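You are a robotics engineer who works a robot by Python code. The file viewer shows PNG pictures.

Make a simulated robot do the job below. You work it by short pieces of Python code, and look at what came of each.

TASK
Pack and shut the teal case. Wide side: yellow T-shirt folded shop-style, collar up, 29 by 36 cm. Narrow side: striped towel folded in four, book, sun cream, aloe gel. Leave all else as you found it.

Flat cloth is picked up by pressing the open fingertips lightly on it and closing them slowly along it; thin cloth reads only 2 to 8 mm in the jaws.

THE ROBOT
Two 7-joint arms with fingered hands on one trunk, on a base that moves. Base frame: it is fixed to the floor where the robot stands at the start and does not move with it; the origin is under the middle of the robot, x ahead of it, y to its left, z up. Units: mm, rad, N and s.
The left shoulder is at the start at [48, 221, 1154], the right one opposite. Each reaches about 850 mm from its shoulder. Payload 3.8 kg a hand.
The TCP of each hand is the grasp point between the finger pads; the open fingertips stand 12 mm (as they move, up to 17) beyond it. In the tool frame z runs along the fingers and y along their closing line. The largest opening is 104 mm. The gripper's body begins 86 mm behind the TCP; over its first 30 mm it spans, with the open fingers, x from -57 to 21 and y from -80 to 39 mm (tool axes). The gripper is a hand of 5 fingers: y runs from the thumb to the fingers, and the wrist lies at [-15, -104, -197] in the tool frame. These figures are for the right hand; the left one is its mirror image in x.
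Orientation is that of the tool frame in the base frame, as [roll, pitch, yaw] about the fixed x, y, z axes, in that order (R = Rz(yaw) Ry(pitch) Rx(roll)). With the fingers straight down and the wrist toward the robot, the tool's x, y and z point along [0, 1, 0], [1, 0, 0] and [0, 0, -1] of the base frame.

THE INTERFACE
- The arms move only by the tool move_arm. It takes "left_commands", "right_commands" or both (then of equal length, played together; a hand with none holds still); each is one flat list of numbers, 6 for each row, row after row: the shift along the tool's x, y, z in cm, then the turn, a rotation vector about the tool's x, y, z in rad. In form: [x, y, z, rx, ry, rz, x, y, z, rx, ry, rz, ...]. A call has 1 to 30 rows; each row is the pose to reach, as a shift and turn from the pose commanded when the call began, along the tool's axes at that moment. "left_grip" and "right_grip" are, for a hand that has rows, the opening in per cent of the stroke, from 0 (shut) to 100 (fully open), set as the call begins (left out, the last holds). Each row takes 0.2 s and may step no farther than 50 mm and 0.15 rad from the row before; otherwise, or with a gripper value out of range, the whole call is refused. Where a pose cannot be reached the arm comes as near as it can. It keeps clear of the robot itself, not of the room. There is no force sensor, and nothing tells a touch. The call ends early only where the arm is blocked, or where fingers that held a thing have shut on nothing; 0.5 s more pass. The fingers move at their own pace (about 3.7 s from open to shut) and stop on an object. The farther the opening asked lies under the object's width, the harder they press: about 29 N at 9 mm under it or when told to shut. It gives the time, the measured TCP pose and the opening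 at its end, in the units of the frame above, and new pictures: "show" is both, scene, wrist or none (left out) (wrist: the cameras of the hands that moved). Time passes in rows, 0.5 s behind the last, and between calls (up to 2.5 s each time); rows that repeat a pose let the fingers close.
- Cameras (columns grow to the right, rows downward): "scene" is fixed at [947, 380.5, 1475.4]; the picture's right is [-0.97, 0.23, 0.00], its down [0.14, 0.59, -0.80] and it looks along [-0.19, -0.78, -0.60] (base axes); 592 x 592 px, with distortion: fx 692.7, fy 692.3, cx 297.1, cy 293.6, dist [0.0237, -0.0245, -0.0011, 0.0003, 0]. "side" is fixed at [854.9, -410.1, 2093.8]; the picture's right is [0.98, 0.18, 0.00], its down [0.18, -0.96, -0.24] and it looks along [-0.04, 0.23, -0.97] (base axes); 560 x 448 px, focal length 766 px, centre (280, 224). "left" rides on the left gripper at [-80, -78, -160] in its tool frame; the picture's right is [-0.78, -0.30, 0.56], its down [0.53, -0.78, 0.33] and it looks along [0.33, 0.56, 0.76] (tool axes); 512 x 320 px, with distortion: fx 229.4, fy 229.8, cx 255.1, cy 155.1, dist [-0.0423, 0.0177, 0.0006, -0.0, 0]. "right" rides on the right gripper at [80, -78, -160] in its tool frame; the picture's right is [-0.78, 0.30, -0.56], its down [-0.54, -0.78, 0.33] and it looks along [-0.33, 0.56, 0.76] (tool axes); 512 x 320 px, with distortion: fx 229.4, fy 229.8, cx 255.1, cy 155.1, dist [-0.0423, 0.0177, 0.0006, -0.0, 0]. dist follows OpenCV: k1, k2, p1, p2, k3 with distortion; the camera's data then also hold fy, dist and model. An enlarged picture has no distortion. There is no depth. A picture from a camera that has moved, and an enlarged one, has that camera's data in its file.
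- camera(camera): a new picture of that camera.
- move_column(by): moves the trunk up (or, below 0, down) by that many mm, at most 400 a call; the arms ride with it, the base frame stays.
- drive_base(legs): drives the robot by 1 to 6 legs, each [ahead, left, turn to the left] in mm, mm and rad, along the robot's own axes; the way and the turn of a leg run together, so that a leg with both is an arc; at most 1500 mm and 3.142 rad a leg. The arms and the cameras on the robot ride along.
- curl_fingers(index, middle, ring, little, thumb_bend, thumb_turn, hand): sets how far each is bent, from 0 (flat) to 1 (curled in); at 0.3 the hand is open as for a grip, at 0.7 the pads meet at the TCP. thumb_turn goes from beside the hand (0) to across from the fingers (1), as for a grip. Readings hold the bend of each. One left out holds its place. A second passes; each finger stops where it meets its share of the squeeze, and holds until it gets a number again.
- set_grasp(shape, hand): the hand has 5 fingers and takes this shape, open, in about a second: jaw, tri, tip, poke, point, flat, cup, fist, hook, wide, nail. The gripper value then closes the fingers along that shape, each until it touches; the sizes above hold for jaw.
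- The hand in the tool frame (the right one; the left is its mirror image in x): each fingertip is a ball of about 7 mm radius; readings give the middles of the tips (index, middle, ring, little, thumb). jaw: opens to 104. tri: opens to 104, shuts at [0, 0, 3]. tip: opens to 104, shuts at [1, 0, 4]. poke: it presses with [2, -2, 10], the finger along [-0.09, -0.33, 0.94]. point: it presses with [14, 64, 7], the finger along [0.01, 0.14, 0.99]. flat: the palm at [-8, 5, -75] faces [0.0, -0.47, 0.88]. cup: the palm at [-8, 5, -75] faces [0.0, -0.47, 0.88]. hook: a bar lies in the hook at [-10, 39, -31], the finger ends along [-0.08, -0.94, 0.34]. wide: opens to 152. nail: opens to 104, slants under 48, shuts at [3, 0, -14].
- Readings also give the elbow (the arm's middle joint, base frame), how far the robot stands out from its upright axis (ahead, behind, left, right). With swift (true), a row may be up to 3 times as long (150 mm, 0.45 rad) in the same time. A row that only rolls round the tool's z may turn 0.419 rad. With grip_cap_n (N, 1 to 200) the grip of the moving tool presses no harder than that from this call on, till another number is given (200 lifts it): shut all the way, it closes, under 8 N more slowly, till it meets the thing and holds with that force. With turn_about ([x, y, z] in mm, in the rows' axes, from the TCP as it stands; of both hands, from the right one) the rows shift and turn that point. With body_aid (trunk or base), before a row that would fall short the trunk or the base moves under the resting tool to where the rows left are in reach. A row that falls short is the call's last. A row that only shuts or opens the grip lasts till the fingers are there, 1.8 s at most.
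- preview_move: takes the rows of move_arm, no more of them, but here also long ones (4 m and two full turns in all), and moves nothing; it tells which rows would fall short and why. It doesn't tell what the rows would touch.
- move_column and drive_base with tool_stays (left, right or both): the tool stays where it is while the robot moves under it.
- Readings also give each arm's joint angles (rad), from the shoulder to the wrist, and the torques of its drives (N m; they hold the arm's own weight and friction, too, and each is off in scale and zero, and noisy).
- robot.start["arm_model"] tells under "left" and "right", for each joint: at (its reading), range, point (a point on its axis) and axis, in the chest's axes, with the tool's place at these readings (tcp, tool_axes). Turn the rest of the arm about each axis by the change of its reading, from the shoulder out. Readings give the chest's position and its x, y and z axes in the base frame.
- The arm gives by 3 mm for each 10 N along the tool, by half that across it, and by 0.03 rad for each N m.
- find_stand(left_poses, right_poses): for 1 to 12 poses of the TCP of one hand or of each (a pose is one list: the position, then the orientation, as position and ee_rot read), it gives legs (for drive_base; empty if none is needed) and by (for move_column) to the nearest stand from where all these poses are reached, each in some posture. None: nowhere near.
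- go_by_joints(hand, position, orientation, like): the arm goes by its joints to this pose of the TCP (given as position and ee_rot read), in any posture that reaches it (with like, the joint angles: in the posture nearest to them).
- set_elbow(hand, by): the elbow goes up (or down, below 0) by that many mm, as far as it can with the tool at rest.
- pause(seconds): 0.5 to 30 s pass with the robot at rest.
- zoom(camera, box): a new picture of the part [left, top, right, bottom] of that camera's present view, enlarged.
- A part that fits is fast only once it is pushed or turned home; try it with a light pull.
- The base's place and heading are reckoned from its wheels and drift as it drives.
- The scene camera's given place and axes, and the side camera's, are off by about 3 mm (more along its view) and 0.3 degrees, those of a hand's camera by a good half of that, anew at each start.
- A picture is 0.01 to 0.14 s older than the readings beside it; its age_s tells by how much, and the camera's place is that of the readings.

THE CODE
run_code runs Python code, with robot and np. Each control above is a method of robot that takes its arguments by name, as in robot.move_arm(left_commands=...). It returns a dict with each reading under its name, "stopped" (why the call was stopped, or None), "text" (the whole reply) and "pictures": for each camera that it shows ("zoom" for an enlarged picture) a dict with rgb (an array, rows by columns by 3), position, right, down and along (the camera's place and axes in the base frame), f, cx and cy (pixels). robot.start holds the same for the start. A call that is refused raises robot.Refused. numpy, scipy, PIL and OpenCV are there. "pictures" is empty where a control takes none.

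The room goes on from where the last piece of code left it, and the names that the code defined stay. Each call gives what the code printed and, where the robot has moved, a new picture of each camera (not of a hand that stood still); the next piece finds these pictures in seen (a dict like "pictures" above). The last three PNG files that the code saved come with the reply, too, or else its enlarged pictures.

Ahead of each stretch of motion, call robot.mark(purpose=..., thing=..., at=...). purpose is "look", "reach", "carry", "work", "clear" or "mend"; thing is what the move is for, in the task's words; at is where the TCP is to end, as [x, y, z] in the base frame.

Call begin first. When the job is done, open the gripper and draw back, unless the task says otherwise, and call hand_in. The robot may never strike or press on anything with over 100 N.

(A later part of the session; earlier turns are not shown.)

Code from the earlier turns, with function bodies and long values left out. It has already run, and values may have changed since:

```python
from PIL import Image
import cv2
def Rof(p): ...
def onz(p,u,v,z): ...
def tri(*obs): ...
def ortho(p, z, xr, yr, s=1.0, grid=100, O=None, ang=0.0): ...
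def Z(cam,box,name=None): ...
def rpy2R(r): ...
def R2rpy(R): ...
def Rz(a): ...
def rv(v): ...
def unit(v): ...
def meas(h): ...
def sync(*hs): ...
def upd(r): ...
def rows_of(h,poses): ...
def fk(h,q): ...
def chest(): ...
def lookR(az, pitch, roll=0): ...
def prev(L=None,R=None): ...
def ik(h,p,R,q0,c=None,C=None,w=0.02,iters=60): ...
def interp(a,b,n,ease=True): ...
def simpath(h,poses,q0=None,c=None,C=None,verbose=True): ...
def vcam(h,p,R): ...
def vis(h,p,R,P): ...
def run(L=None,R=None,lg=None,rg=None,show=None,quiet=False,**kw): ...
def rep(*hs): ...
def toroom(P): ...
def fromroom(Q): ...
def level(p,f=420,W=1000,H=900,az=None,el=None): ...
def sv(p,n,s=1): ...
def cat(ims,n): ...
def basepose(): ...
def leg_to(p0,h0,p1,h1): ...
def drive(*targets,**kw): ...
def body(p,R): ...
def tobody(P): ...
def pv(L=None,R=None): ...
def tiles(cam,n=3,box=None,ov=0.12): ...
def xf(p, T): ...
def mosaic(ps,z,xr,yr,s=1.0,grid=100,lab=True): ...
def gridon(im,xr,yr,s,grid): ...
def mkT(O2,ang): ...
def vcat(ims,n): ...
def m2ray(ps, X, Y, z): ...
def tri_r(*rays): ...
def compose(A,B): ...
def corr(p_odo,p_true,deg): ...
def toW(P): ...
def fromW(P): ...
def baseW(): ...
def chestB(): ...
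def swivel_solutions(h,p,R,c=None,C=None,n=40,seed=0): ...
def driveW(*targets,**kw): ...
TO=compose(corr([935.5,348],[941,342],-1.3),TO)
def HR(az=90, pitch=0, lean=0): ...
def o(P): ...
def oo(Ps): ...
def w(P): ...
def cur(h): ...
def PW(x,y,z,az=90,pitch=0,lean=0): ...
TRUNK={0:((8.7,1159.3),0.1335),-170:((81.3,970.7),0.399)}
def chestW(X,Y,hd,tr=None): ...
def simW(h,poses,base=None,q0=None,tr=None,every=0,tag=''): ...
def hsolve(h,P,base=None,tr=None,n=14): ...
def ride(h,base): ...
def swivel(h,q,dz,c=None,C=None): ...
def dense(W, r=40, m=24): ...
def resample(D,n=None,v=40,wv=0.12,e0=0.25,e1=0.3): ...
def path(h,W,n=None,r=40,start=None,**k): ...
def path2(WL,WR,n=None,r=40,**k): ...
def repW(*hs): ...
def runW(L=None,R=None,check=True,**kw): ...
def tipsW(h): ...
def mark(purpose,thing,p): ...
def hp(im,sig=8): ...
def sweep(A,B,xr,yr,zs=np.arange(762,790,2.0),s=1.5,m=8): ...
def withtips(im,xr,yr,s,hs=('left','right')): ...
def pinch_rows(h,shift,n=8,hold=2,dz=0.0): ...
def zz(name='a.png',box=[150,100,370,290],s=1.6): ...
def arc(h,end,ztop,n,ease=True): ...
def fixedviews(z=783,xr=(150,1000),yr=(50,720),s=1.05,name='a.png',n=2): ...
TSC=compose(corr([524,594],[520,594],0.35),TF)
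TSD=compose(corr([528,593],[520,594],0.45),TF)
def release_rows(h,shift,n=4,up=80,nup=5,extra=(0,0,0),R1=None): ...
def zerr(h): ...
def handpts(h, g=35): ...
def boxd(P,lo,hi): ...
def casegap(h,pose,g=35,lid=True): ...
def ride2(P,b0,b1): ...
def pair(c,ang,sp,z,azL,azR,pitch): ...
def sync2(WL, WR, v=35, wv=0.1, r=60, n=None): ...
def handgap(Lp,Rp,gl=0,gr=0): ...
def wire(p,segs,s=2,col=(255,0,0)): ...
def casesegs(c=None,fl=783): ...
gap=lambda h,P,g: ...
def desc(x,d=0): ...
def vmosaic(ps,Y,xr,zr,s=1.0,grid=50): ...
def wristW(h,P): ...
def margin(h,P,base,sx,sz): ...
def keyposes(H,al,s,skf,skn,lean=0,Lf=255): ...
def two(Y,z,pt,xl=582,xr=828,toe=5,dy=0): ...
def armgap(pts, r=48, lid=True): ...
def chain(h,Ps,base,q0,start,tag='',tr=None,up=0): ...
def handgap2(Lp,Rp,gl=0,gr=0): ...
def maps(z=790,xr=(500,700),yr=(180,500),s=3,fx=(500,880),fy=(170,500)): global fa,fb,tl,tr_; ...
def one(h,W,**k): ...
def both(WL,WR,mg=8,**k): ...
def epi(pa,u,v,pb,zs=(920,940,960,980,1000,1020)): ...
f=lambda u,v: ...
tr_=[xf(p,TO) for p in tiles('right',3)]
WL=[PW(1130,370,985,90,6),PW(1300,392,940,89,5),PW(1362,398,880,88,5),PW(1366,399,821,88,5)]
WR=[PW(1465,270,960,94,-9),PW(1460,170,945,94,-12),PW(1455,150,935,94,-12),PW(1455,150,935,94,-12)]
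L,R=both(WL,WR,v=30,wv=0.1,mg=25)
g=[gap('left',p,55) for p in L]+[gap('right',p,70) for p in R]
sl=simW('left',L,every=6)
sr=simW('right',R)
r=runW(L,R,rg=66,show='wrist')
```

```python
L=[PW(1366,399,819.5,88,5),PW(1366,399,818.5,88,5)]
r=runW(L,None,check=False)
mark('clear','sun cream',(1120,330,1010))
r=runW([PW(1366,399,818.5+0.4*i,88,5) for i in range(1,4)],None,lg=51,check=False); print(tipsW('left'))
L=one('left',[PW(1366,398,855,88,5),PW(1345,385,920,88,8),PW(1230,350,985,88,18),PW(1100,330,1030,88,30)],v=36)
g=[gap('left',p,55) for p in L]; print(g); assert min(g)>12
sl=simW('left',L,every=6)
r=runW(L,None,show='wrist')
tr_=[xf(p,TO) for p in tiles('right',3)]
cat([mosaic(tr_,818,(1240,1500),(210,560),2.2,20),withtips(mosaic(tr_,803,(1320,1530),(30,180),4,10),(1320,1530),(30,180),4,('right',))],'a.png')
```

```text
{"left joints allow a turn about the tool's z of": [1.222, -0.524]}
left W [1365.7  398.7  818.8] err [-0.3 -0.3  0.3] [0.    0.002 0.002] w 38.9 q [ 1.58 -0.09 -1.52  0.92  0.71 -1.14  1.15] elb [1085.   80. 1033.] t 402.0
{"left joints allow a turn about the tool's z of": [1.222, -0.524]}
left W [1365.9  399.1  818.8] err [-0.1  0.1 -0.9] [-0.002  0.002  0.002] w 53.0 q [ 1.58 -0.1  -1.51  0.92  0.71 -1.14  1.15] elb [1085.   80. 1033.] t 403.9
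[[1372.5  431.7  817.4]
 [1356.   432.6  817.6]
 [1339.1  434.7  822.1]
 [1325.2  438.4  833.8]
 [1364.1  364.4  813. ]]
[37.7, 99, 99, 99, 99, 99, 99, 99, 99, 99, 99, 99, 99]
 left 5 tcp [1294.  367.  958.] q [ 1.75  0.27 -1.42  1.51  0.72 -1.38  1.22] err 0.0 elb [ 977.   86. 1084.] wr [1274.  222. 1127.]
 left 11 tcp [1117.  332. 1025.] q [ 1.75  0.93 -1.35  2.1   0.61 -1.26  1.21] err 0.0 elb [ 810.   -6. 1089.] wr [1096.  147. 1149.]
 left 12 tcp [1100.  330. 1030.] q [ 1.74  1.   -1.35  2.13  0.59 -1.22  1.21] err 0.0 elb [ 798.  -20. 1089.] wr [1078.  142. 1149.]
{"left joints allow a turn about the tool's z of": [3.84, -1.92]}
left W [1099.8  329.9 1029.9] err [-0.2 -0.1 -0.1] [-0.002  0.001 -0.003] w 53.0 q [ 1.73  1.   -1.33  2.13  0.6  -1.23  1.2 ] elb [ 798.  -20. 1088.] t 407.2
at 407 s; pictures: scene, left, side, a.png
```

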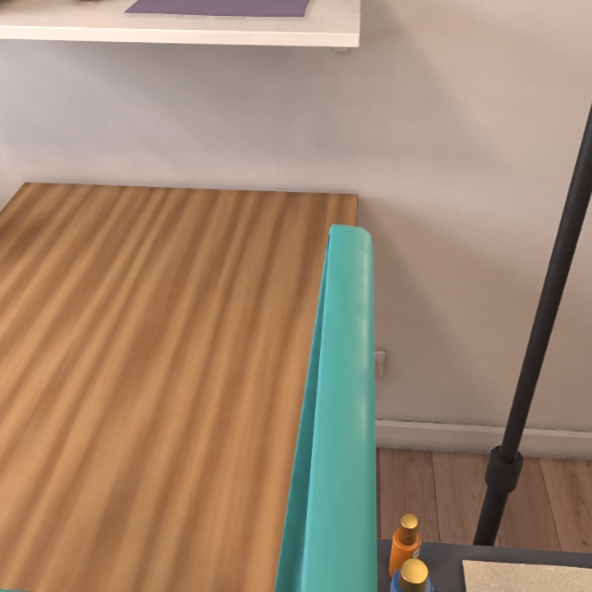

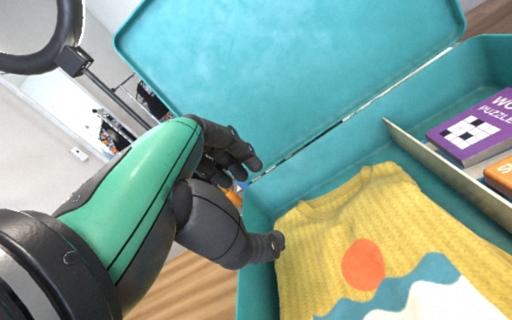

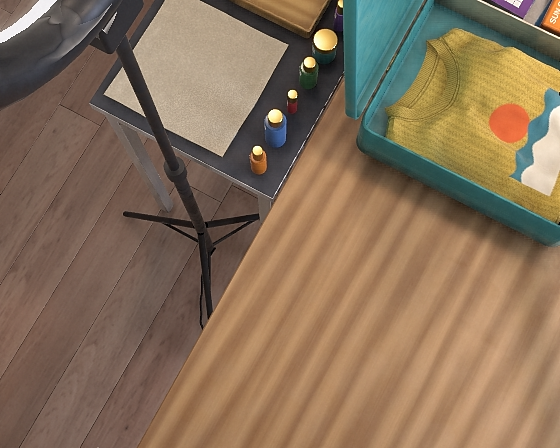

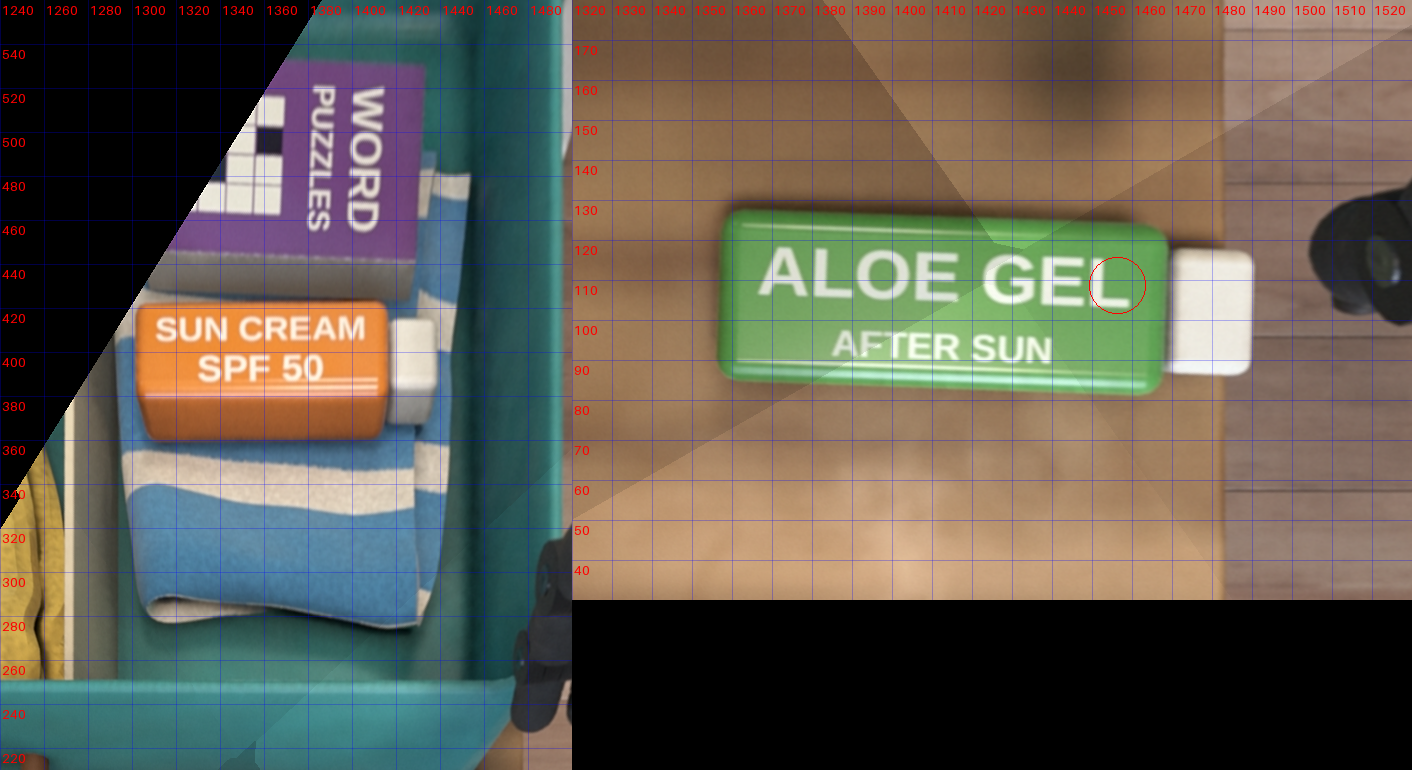

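```python
pr=xf(robot.camera(camera='right')['pictures']['right'],TO); Pn=w(meas('right'))
def camat(P): 
    Rr=P[1]@Pn[1].T; return xf(pr,(Rr,P[0]-Rr@Pn[0]))
c1=camat(PW(881.2,437.9,1187.7,92,25)); c2=camat(PW(1252.9,368.1,1187.6,91.9,25))
for nm,a,b_ in(('tab TL',(1255,443),(818,10)),('tab TR',(1316,498),(905,97)),('tab BR',(1295,521),(888,123)),('tab BL',(1232,460),(795,40))):
    print(nm,tri((c1,*f(*a)),(c2,*f(*b_))))
pl=xf(robot.camera(camera='left')['pictures']['left'],TO)
print('lid TL corner',tri((c1,*f(990,252)),(pl,114,42)))
print('lid BL corner',tri((c2,*f(160,335)),(pl,250,181)))
zc=xf(Z('scene',[240,472,400,592]),TSC); ps_=xf(robot.camera(camera='scene')['pictures']['scene'],TSC)
for uv in((330,226),(368,228),(278,590),(376,590),(288,590)):
    print(uv,[onz(ps_,*uv,z).round() for z in(1280,1290,1300)])
print(TRUNK)
```

```text
tab TL (array([1174.2,  689.1, 1307.4]), [1.9, 1.9])
tab TR (array([1242.8,  688. , 1309.2]), [3.9, 3.9])
tab BR (array([1244.2,  682.1, 1291.6]), [2.7, 2.7])
tab BL (array([1173.6,  687.6, 1289.5]), [3.3, 3.3])
lid TL corner (array([ 949. ,  677.2, 1283. ]), [2.7, 2.7])
lid BL corner (array([949.7, 647. , 875.3]), [7.6, 7.6])
(330, 226) [array([ 941.,  660., 1280.]), array([ 957.,  660., 1290.]), array([ 974.,  661., 1300.])]
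(368, 228) [array([ 942.,  680., 1280.]), array([ 958.,  679., 1290.]), array([ 974.,  679., 1300.])]
(278, 590) [array([1150.,  652., 1280.]), array([1155.,  653., 1290.]), array([1161.,  654., 1300.])]
(376, 590) [array([1148.,  681., 1280.]), array([1153.,  681., 1290.]), array([1159.,  680., 1300.])]
(288, 590) [array([1150.,  655., 1280.]), array([1155.,  656., 1290.]), array([1161.,  656., 1300.])]
{0: ((8.7, 1159.3), 0.1335), -170: ((81.3, 970.7), 0.399)}
at 407 s; pictures: 918_zoom.png
```

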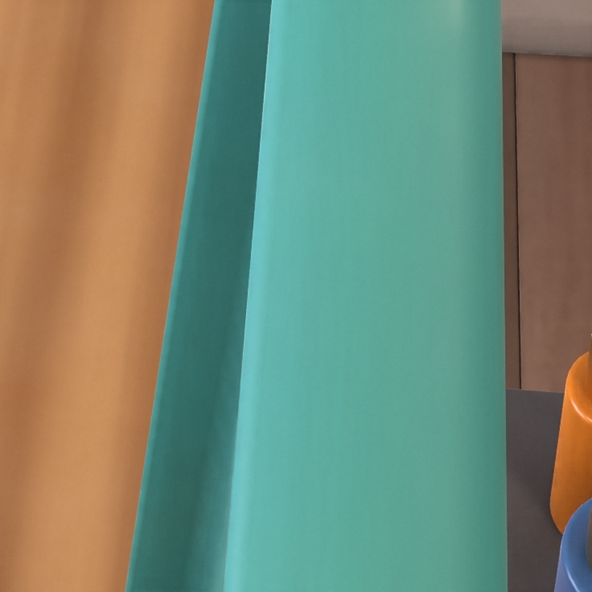

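```python
mark('reach','aloe gel',(1416,104,794))
r=upd(robot.move_column(by=80,tool_stays='right')); sync(); print(r['stopped'],chestB()); repW()
R=one('right',[PW(1428,115,880,89,-4),PW(1417,105,835,88,0)],v=30)
g=[gap('right',p,68) for p in R+[PW(1416,104,794,88,0)]]; print(g); assert min(g)>12
sr=simW('right',R+[PW(1416,104,794,88,0)]); print(pv(None,oo(R+[PW(1416,104,794,88,0)])))
r=runW(None,R,show='wrist'); print(tipsW('right'))
tr_=[xf(p,TO) for p in tiles('right',2)]
withtips(mosaic(tr_,803,(1320,1530),(30,180),4,10),(1320,1530),(30,180),4,('right',)).save('a.png')
```

```text
None (array([4.0000e+00, 2.0000e-01, 1.1813e+03]), array([ 0.   ,  0.11 , -0.002]))
left W [1099.5  330.2 1108.8] err [0. 0. 0.] [0. 0. 0.] w 53.0 q [ 1.1   0.75 -0.75  2.03  0.41 -1.33  0.85] elb [ 842.  -29. 1071.] t 409.0
right W [1454.4  149.6  933.8] err [0. 0. 0.] [0. 0. 0.] w 67.5 q [ 1.09  1.19 -1.03  2.25  1.05 -1.42  0.93] elb [1732. -112. 1116.] t 409.0
[36.7, 38.2, 39.7, 99, 99, 99, 99]
 right 6 tcp [1416.  104.  794.] q [ 0.75  1.12 -1.32  2.34  0.24 -1.26  1.41] err 0.0 elb [1721. -132. 1060.] wr [ 1.427e+03 -1.000e+00  9.910e+02]
True
{"right joints allow a turn about the tool's z of": [1.571, -4.363]}
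right W [1417.5  105.3  836. ] err [0.5 0.3 1. ] [ 0.004 -0.     0.   ] w 67.5 q [ 0.79  1.16 -1.24  2.43  0.35 -1.32  1.37] elb [1727. -134. 1074.] t 410.6
[[1412.9  148.   831.7]
 [1430.2  146.2  832.3]
 [1445.9  147.2  836.2]
 [1461.9  146.5  849.1]
 [1415.1   63.6  832.4]]
at 411 s; pictures: scene, right, left, side, a.png
```

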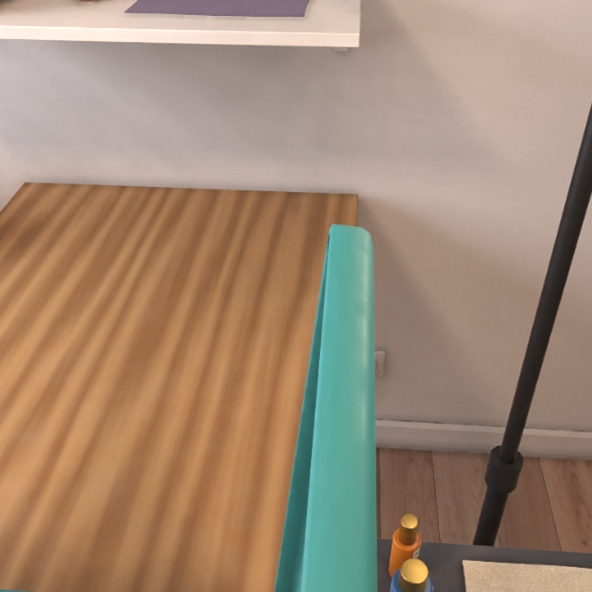

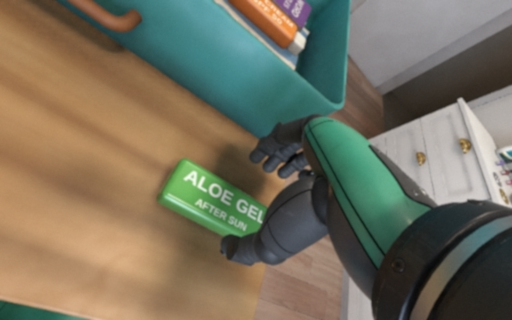

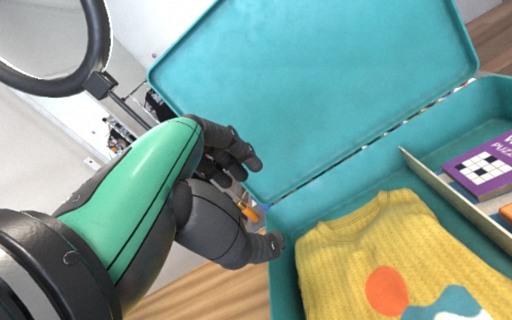

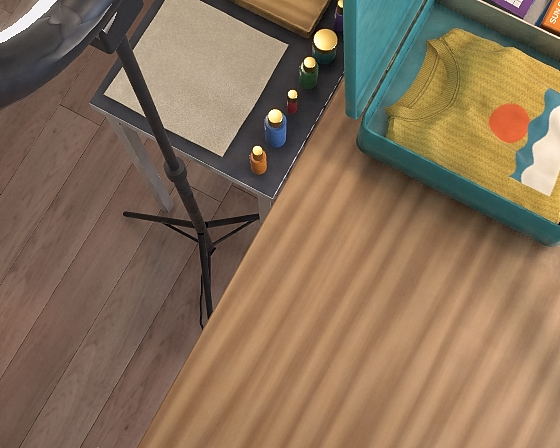

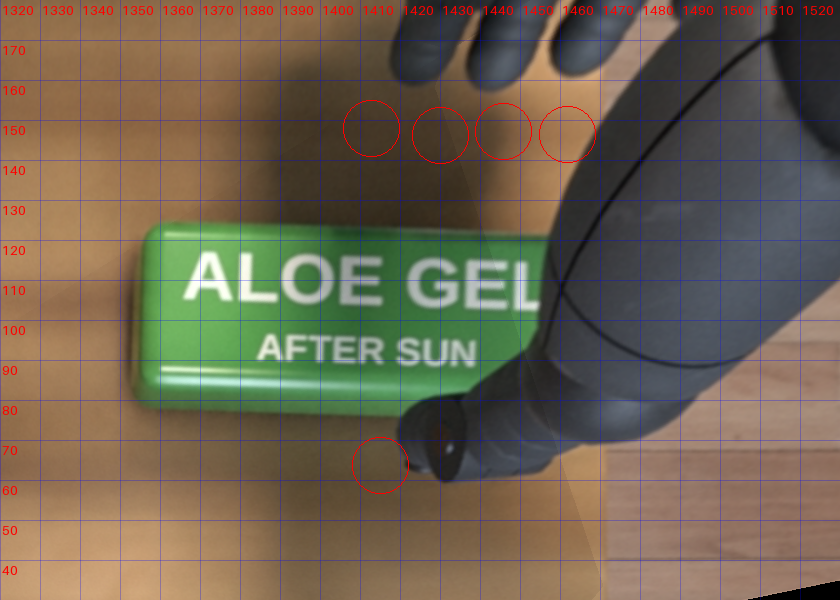

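```python
R=one('right',[PW(1414,103,794,88,0)],n=3)
r=runW(None,R)
r=runW(None,[cur('right')]*5,rg=0,grip_cap_n=10,check=False); print(tipsW('right'))
mark('carry','aloe gel',(1362,329,820))
R=one('right',[PW(1414,105,825,88,0),PW(1408,125,880,88,0)],n=5)
r=runW(None,R,show='wrist'); print(tipsW('right')); sv(r['pictures']['right'],'a.png',2)
```

```text
{"right joints allow a turn about the tool's z of": [0.873, -4.363]}
right W [1414.3  103.5  794.9] err [0.3 0.5 0.9] [ 0.004 -0.     0.002] w 67.5 q [ 0.76  1.12 -1.32  2.34  0.23 -1.26  1.41] elb [1721. -132. 1059.] t 411.7
{"right joints allow a turn about the tool's z of": [0.873, -4.363]}
right W [1414.3  103.6  795.4] err [0.3 0.6 1.4] [0.004 0.002 0.002] w 37.3 q [ 0.76  1.12 -1.32  2.35  0.23 -1.26  1.41] elb [1721. -132. 1060.] t 414.0
[[1408.8  128.7  791.4]
 [1426.   128.3  791.9]
 [1441.6  126.2  795.3]
 [1458.1  124.8  807.9]
 [1412.6   73.7  791.5]]
{"right joints allow a turn about the tool's z of": [1.571, -4.189]}
right W [1408.1  125.5  881.5] err [0.1 0.5 1.5] [ 0.002 -0.     0.002] w 36.3 q [ 0.9   1.12 -1.16  2.43  0.51 -1.42  1.3 ] elb [1721. -114. 1078.] t 415.4
[[1402.6  150.6  877.4]
 [1419.6  149.4  877.5]
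 [1435.5  148.1  881.4]
 [1451.9  146.8  894. ]
 [1407.6   95.7  879. ]]
at 415 s; pictures: scene, right, side, a.png
```

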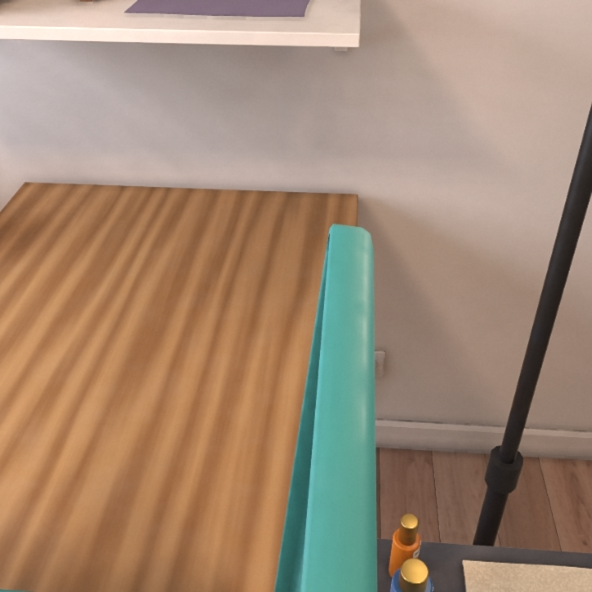

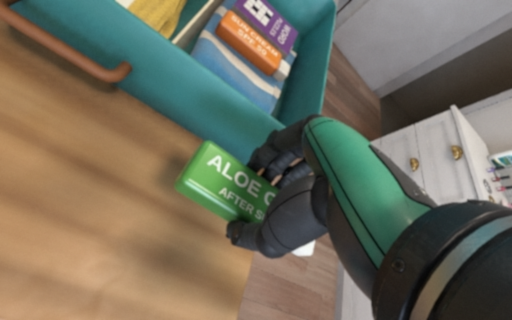

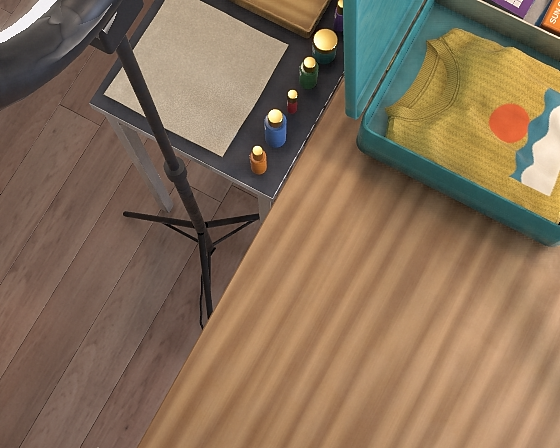

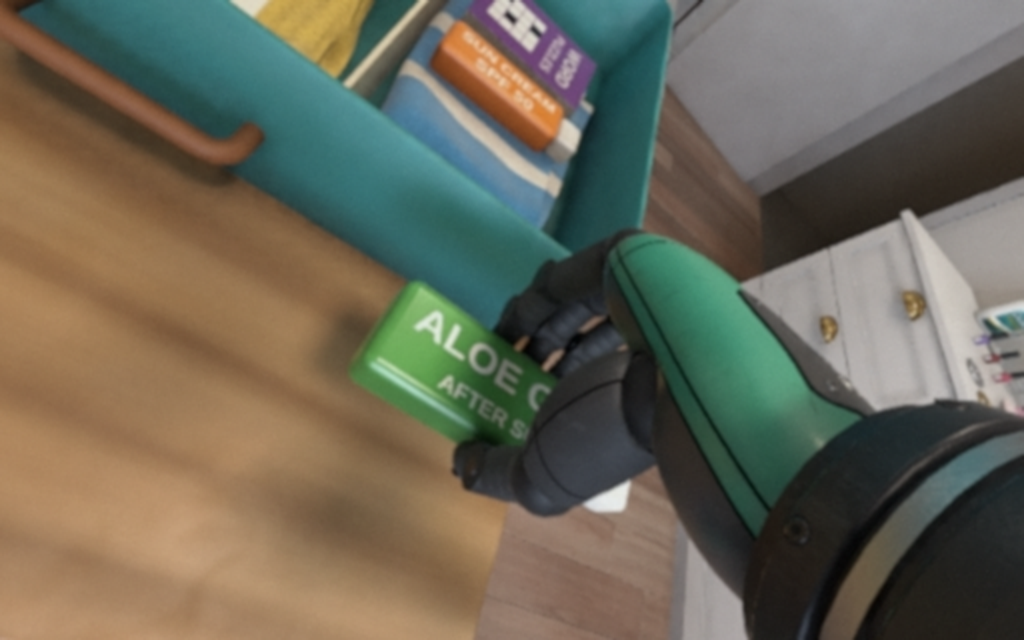

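```python
R=one('right',[PW(1398,160,925,88,0),PW(1372,260,930,89,0),PW(1361,322,885,89,0),PW(1360,330,819,89,0)],v=28)
g=[gap('right',p,52) for p in R]; print(g); assert min(g)>12
print([(round(p[0][1]),round(p[0][2])) for p in R])
r=runW(None,R,show='wrist'); print(tipsW('right')); sv(r['pictures']['right'],'a.png',2)
```

```text
[38.2, 37.5, 32.4, 30.1, 39.0, 34.3, 34.4, 39.2, 99, 99, 99, 99, 99]
[(132, 895), (147, 917), (165, 926), (188, 928), (214, 929), (240, 930), (263, 930), (288, 921), (311, 903), (322, 883), (327, 861), (330, 835), (330, 819)]
{"right joints allow a turn about the tool's z of": [1.571, -1.745]}
right W [1359.5  330.4  823.9] err [-0.5  0.4  4.9] [0.008 0.001 0.001] w 36.7 q [ 1.07  0.56 -1.19  1.52  0.54 -1.16  0.99] elb [1603.  -10. 1037.] t 418.5
[[1354.1  353.8  820.3]
 [1370.6  354.4  820.1]
 [1387.1  352.9  824. ]
 [1403.2  351.6  835.7]
 [1359.5  300.6  821.2]]
at 418 s; pictures: scene, right, side, a.png
```

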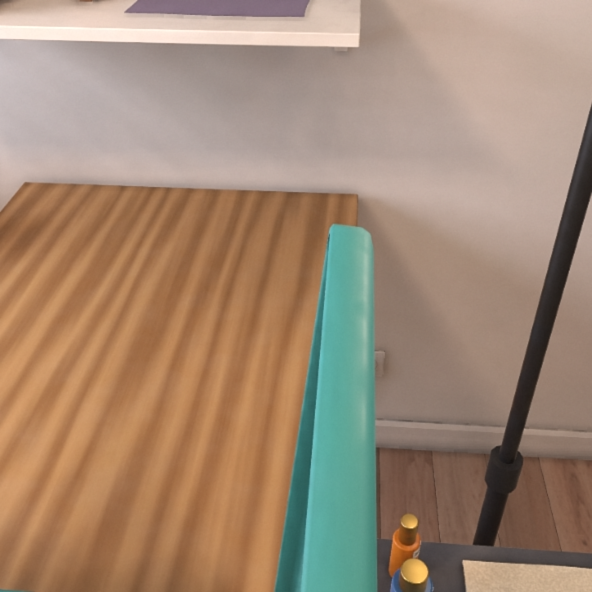

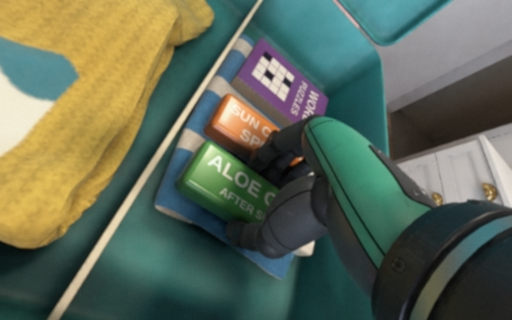

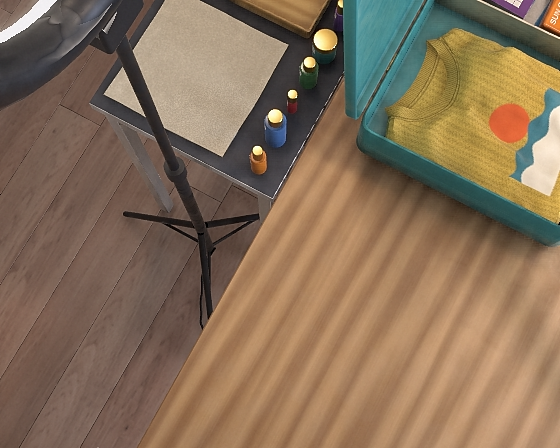

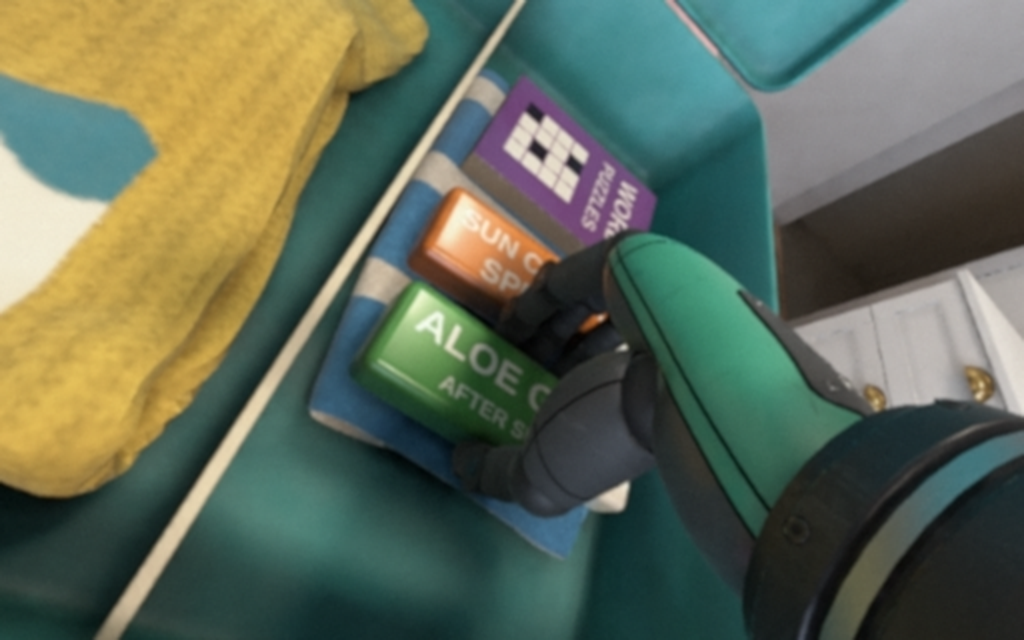

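```python
mark('clear','aloe gel',(1400,290,1050))
r=runW(None,[PW(1360,330,821,89,0),PW(1360,330,823,89,0),PW(1360,330,824,89,0)],rg=49,check=False); print(tipsW('right'))
R=one('right',[PW(1360,329,860,89,0),PW(1372,318,940,90,0),PW(1400,290,1050,94,-5)],v=36)
g=[gap('right',p,52) for p in R]; print(g); assert min(g)>12
r=runW(None,R,show='wrist')
tr_=[xf(p,TO) for p in tiles('right',3)]; tl=[xf(p,TO) for p in tiles('left',3)]
cat([mosaic(tl,798,(930,1300),(210,640),2,20),mosaic(tr_,815,(1130,1500),(210,640),2,20)],'a.png')
```

```text
{"right joints allow a turn about the tool's z of": [1.571, -1.745]}
right W [1359.7  330.1  825.3] err [-0.3  0.1  1.3] [ 0.001  0.002 -0.   ] w 49.1 q [ 1.08  0.57 -1.19  1.52  0.55 -1.17  0.98] elb [1605.   -9. 1037.] t 419.5
[[1353.9  361.9  820.7]
 [1370.5  360.7  821.8]
 [1388.6  361.1  824.6]
 [1404.4  362.3  836.9]
 [1359.1  295.1  823.1]]
[99, 99, 99, 99, 99, 99, 99, 99, 99]
{"right joints allow a turn about the tool's z of": [2.094, -2.094]}
right W [1400.4  290.  1051.6] err [ 0.4 -0.   1.6] [0.002 0.002 0.   ] w 50.3 q [ 1.38  0.72 -0.96  1.75  0.99 -1.61  0.76] elb [1644.   -0. 1124.] t 422.0
at 422 s; pictures: scene, right, side, a.png
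```

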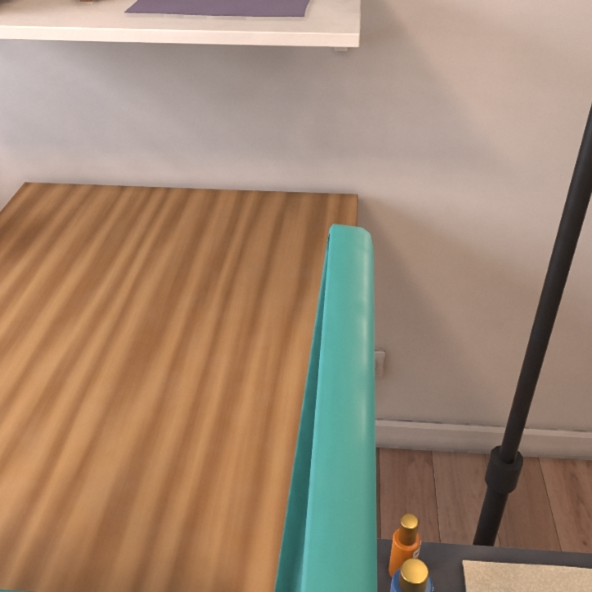

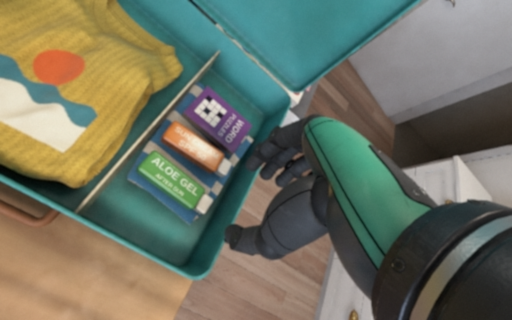

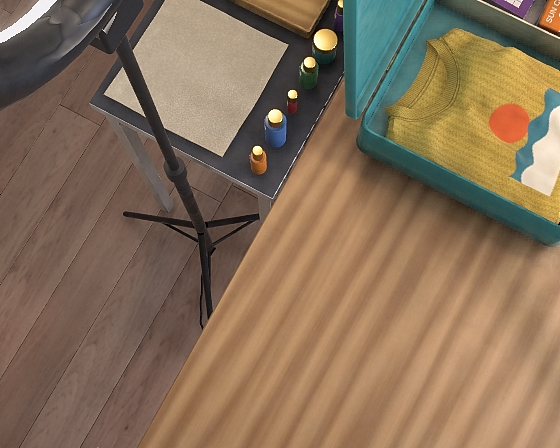

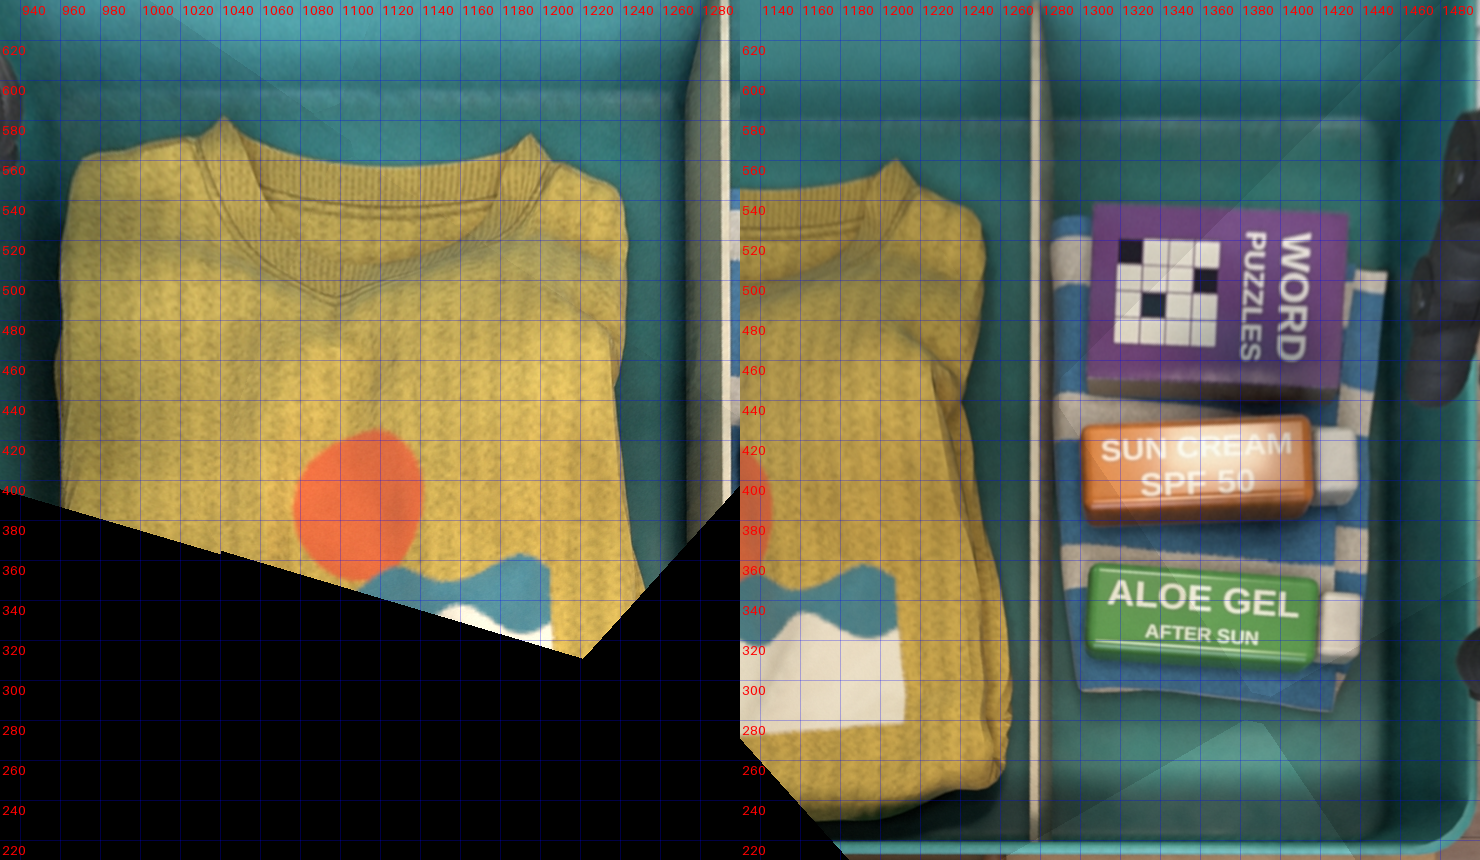

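```python
sd_=[xf(robot.zoom(camera='side',box=b_)['pictures']['zoom'],TSD) for b_ in([370,10,490,106],[450,20,560,108],[370,90,490,186],[450,100,560,188],[450,150,560,238])]
def sweep(A,B,xr,yr,zs,s=1.0,win=21):
    best=None
    for z in zs:
        a=cv2.cvtColor(np.array(mosaic(A,z,xr,yr,s,0)),cv2.COLOR_RGB2GRAY).astype(np.float32); b=cv2.cvtColor(np.array(mosaic(B,z,xr,yr,s,0)),cv2.COLOR_RGB2GRAY).astype(np.float32)
        ok=(cv2.erode(((a>3)&(b>3)).astype(np.uint8),np.ones((win,win))))>0
        hp=lambda x: cv2.GaussianBlur(x,(0,0),1.2)-cv2.GaussianBlur(x,(0,0),5)
        a=hp(a);b=hp(b); m=lambda x: cv2.blur(x,(win,win))
        c=m(a*b)/np.sqrt(m(a*a)*m(b*b)+1e-6); c[~ok]=-1
        if best is None: best=c; Zb=np.full(c.shape,z,float)
        k=c>best; best[k]=c[k]; Zb[k]=z
    return Zb,best
xr=(950,1280);yr=(220,610)
for nm,B_ in(('left-side',sd_),('left-right',tr_)):
    Zb,c=sweep(tl,B_,xr,yr,np.arange(780,856,2.0),1.0,25)
    print(nm); print('     '+' '.join(f'{x:4d}' for x in range(970,1270,25)))
    for y in range(570,240,-25):
        print(y,' '+' '.join((f'{Zb[610-y,x-950]:4.0f}' if c[610-y,x-950]>0.45 else '   .') for x in range(970,1270,25)))
```

```text
left-side
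      970  995 1020 1045 1070 1095 1120 1145 1170 1195 1220 1245
570     .  788    .  798  818  820  820  780    .  790  846  784
545   838  800  794  798    .  848  810    .    .  792  794  796
520   814  780    .    .    .  784  784  784    .    .  814  798
495   818    .  848  786  786    .    .    .    .    .    .  802
470   820    .  848  800  788    .    .  802  806  780  780  838
445   820  820  846    .  808  838    .  800  852  782  782  844
420   820  818  786  848  808  796  798  820  854  782  832  848
395   820  844  832  786    .  798  824  818  848  826  826  848
370     .    .  848  834  804  802  796  814  814  814  810  812
345     .    .    .    .    .    .    .    .  812    .    .    .
320     .    .    .    .    .    .    .    .    .    .    .    .
295     .    .    .    .    .    .    .    .    .    .    .    .
270     .    .    .    .    .    .    .    .    .    .    .    .
245     .    .    .    .    .    .    .    .    .    .    .    .
left-right
      970  995 1020 1045 1070 1095 1120 1145 1170 1195 1220 1245
570     .    .    .    .  780  780  780  784  804  780  784  784
545     .    .    .    .    .    .  780  780  780  784  786  782
520     .    .    .    .  780  780  780  780  786  794  792  784
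495     .    .    .  784  786  784  802  808  812  814  806  790
470     .    .  780  784  792  794  802  812  818  824  822  798
445     .    .  780  786  794  788  798  812  822  828  830  790
420     .    .  782  788  792  786  800  808  820  826  826  786
395     .    .    .  788  786  794  786  808  816  818  816  786
370     .    .    .    .  814  782  790  804  806  806  804  780
345     .    .    .    .    .    .    .    .  806  802  804    .
320     .    .    .    .    .    .    .    .    .    .    .    .
295     .    .    .    .    .    .    .    .    .    .    .    .
270     .    .    .    .    .    .    .    .    .    .    .    .
245     .    .    .    .    .    .    .    .    .    .    .    .
at 422 s; pictures: 962_zoom.png, 963_zoom.png, 964_zoom.png
```

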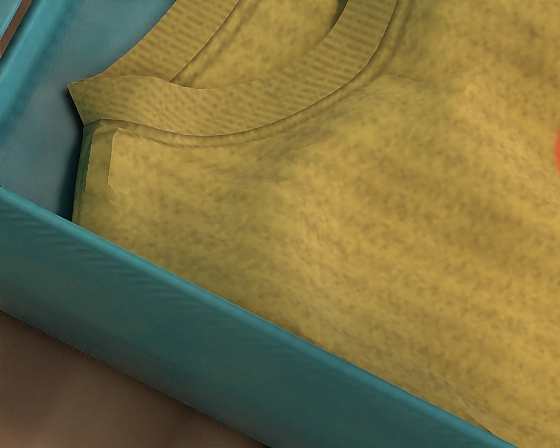

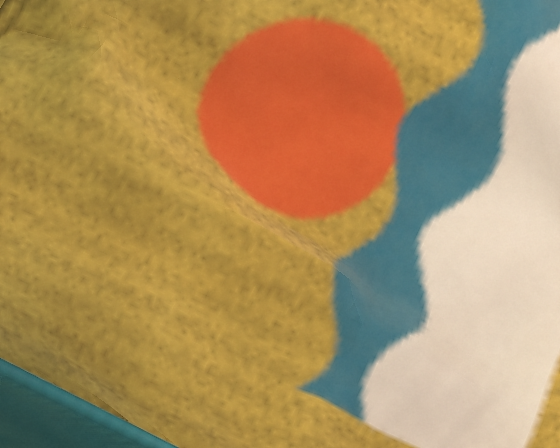

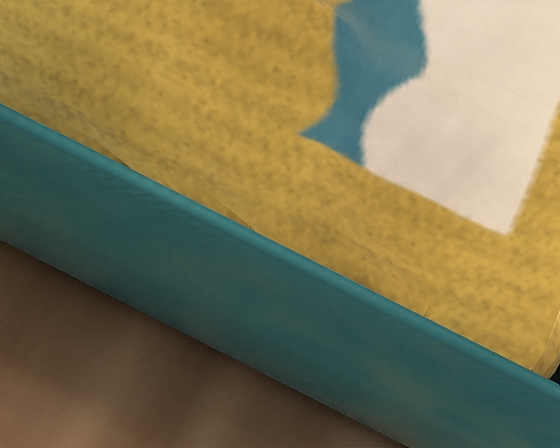

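```python
za=Z('right',[70,20,200,170]); zb=Z('left',[340,160,490,300]); zc=Z('side',[440,15,560,120])
cat([Image.fromarray(za['rgb']).resize((1024,640),Image.LANCZOS)],'a.png'); cat([zb,zc],'b.png')
pl=xf(robot.camera(camera='left')['pictures']['left'],TO); pr=xf(robot.camera(camera='right')['pictures']['right'],TO)
print(pl['position'].round(),pr['position'].round())
for z in(790,):
    print('collar tip',tri_r([m2ray(tl,1195,573,798),m2ray(tr_,1208,561,815)]) if False else '')
def tri2(a,b):
    A=np.zeros((3,3));v=np.zeros(3)
    for o_,d in(a,b): M=np.eye(3)-np.outer(d,d);A+=M;v+=M@o_
    return np.linalg.solve(A,v).round(1)
print('collar tip',tri2(m2ray(tl,1195,573,798),m2ray(tr_,1208,561,815)))
print('wave corner',tri2(m2ray(tl,1204,355,798),m2ray(tr_,1207,352,815)))
print('hump corner',tri2(m2ray(tl,1235,468,798),m2ray(tr_,1226,458,815)))
```

```text
[1175.  179. 1209.] [1325.  221. 1218.]
collar tip 
collar tip [1196.2  595.5  774.3]
wave corner [1203.5  355.1  801.2]
hump corner [1230.2  447.6  829.6]
at 422 s; pictures: a.png, b.png
```

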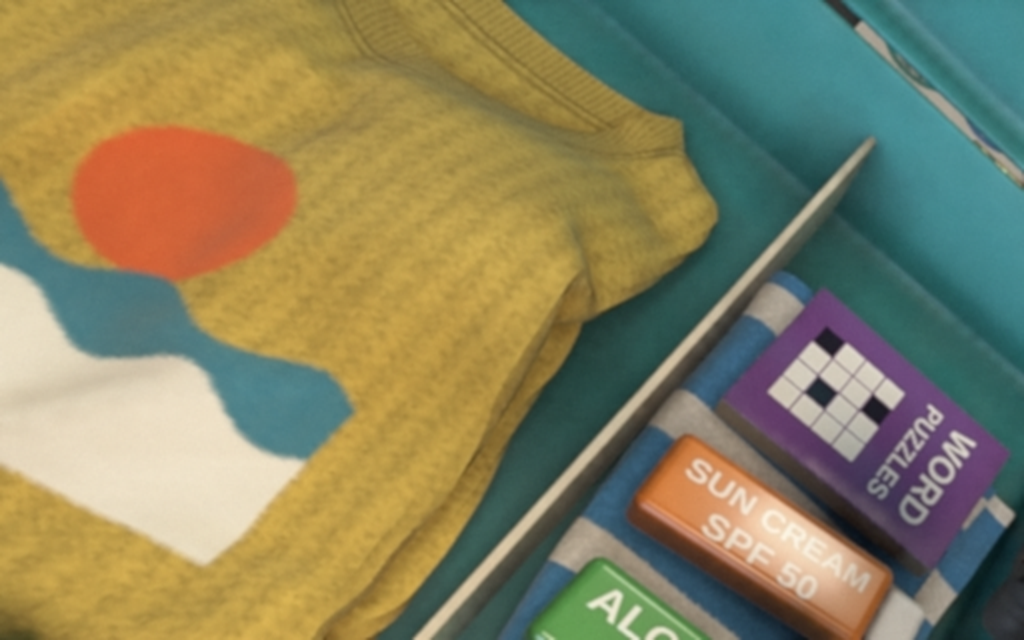

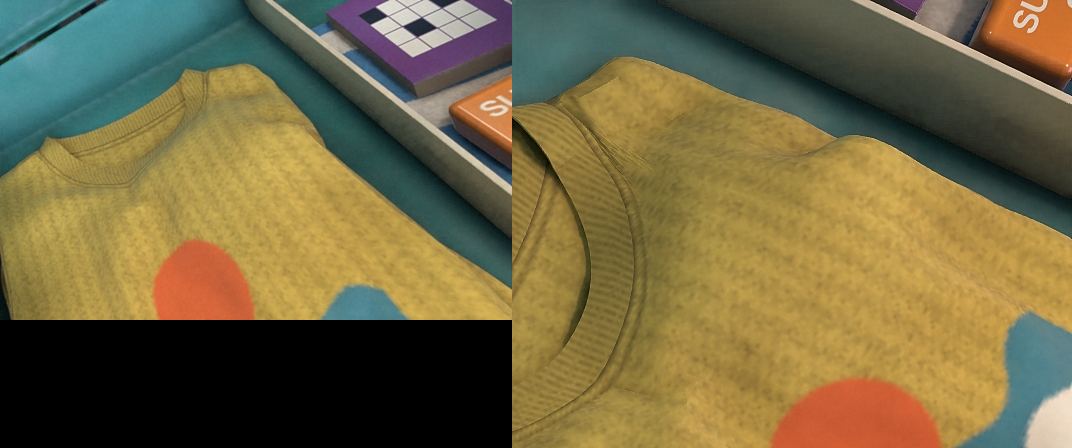

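```python
zaw=xf(za,TO); zcw=xf(zc,TSD); zbw=xf(zb,TO)
print('collar tip',tri((zaw,680/2,120/2),(zcw,15,105)) if False else '')
print('shoulder',tri((zaw,716/2,210/2),(zcw,112,58),(zbw,248,66)))
print('hump corner',tri((zaw,580/2,268/2),(zcw,335,136)))
print('wave corner',tri((zaw,352/2,410/2),(zcw,1068-512,318)) )
Zb,c=sweep(tr_,sd_,(1050,1280),(330,610),np.arange(784,860,2.0),1.0,25)
print('     '+' '.join(f'{x:4d}' for x in range(1070,1270,20)))
for y in range(570,340,-20): print(y,' '+' '.join((f'{Zb[610-y,x-1050]:4.0f}' if c[610-y,x-1050]>0.5 else '   .') for x in range(1070,1270,20)))
```

```text
collar tip 
shoulder (array([1241.5,  553.8,  786.2]), [0.6, 1.8, 2.3])
hump corner (array([1229.1,  453.5,  828.7]), [1.8, 1.8])
wave corner (array([1206.2,  343.6,  821.3]), [5.8, 5.8])
     1070 1090 1110 1130 1150 1170 1190 1210 1230 1250
570     .    .    .  822    .    .    .  788  784  784
550     .    .  816    .    .    .    .  790  792  790
530   784    .    .    .    .    .    .    .  792  790
510   786  788    .    .    .    .    .    .  796  814
490   798    .    .    .    .    .    .    .  800  816
470     .    .  804    .  820  784  786  820  804  818
450   792  790    .    .    .  784  832  820    .    .
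430   804    .  796  850    .    .  832  818  836    .
410     .  796  794  812    .    .    .    .  826  808
390     .  796    .  814  814  820  824    .  818    .
370     .  792  794  806  810  812  814    .  812    .
350     .  792  794  798  810  812  812    .    .    .
at 422 s; pictures: none, as the robot has not moved
```

```python
from PIL import Image
ps=robot.camera(camera='scene')['pictures']['scene']
pd=robot.camera(camera='side')['pictures']['side']
Image.fromarray(ps['rgb']).resize((1184,1184),Image.LANCZOS).save('a_scene.png')
Image.fromarray(pd['rgb']).resize((1120,896),Image.LANCZOS).save('a_side.png')
print(repW())
```

```text
left W [1099.6  330.  1109.8] err [ 0.  -0.2  1. ] [ 0.002 -0.    -0.003] w 53.0 q [ 1.1   0.76 -0.76  2.03  0.41 -1.33  0.86] elb [ 842.  -30. 1072.] t 422.0
right W [1400.4  290.  1051.6] err [ 0.4 -0.   1.6] [0.002 0.002 0.   ] w 50.3 q [ 1.38  0.72 -0.96  1.75  0.99 -1.61  0.76] elb [1644.   -0. 1124.] t 422.0
None
at 422 s; pictures: a_scene.png, a_side.png
```

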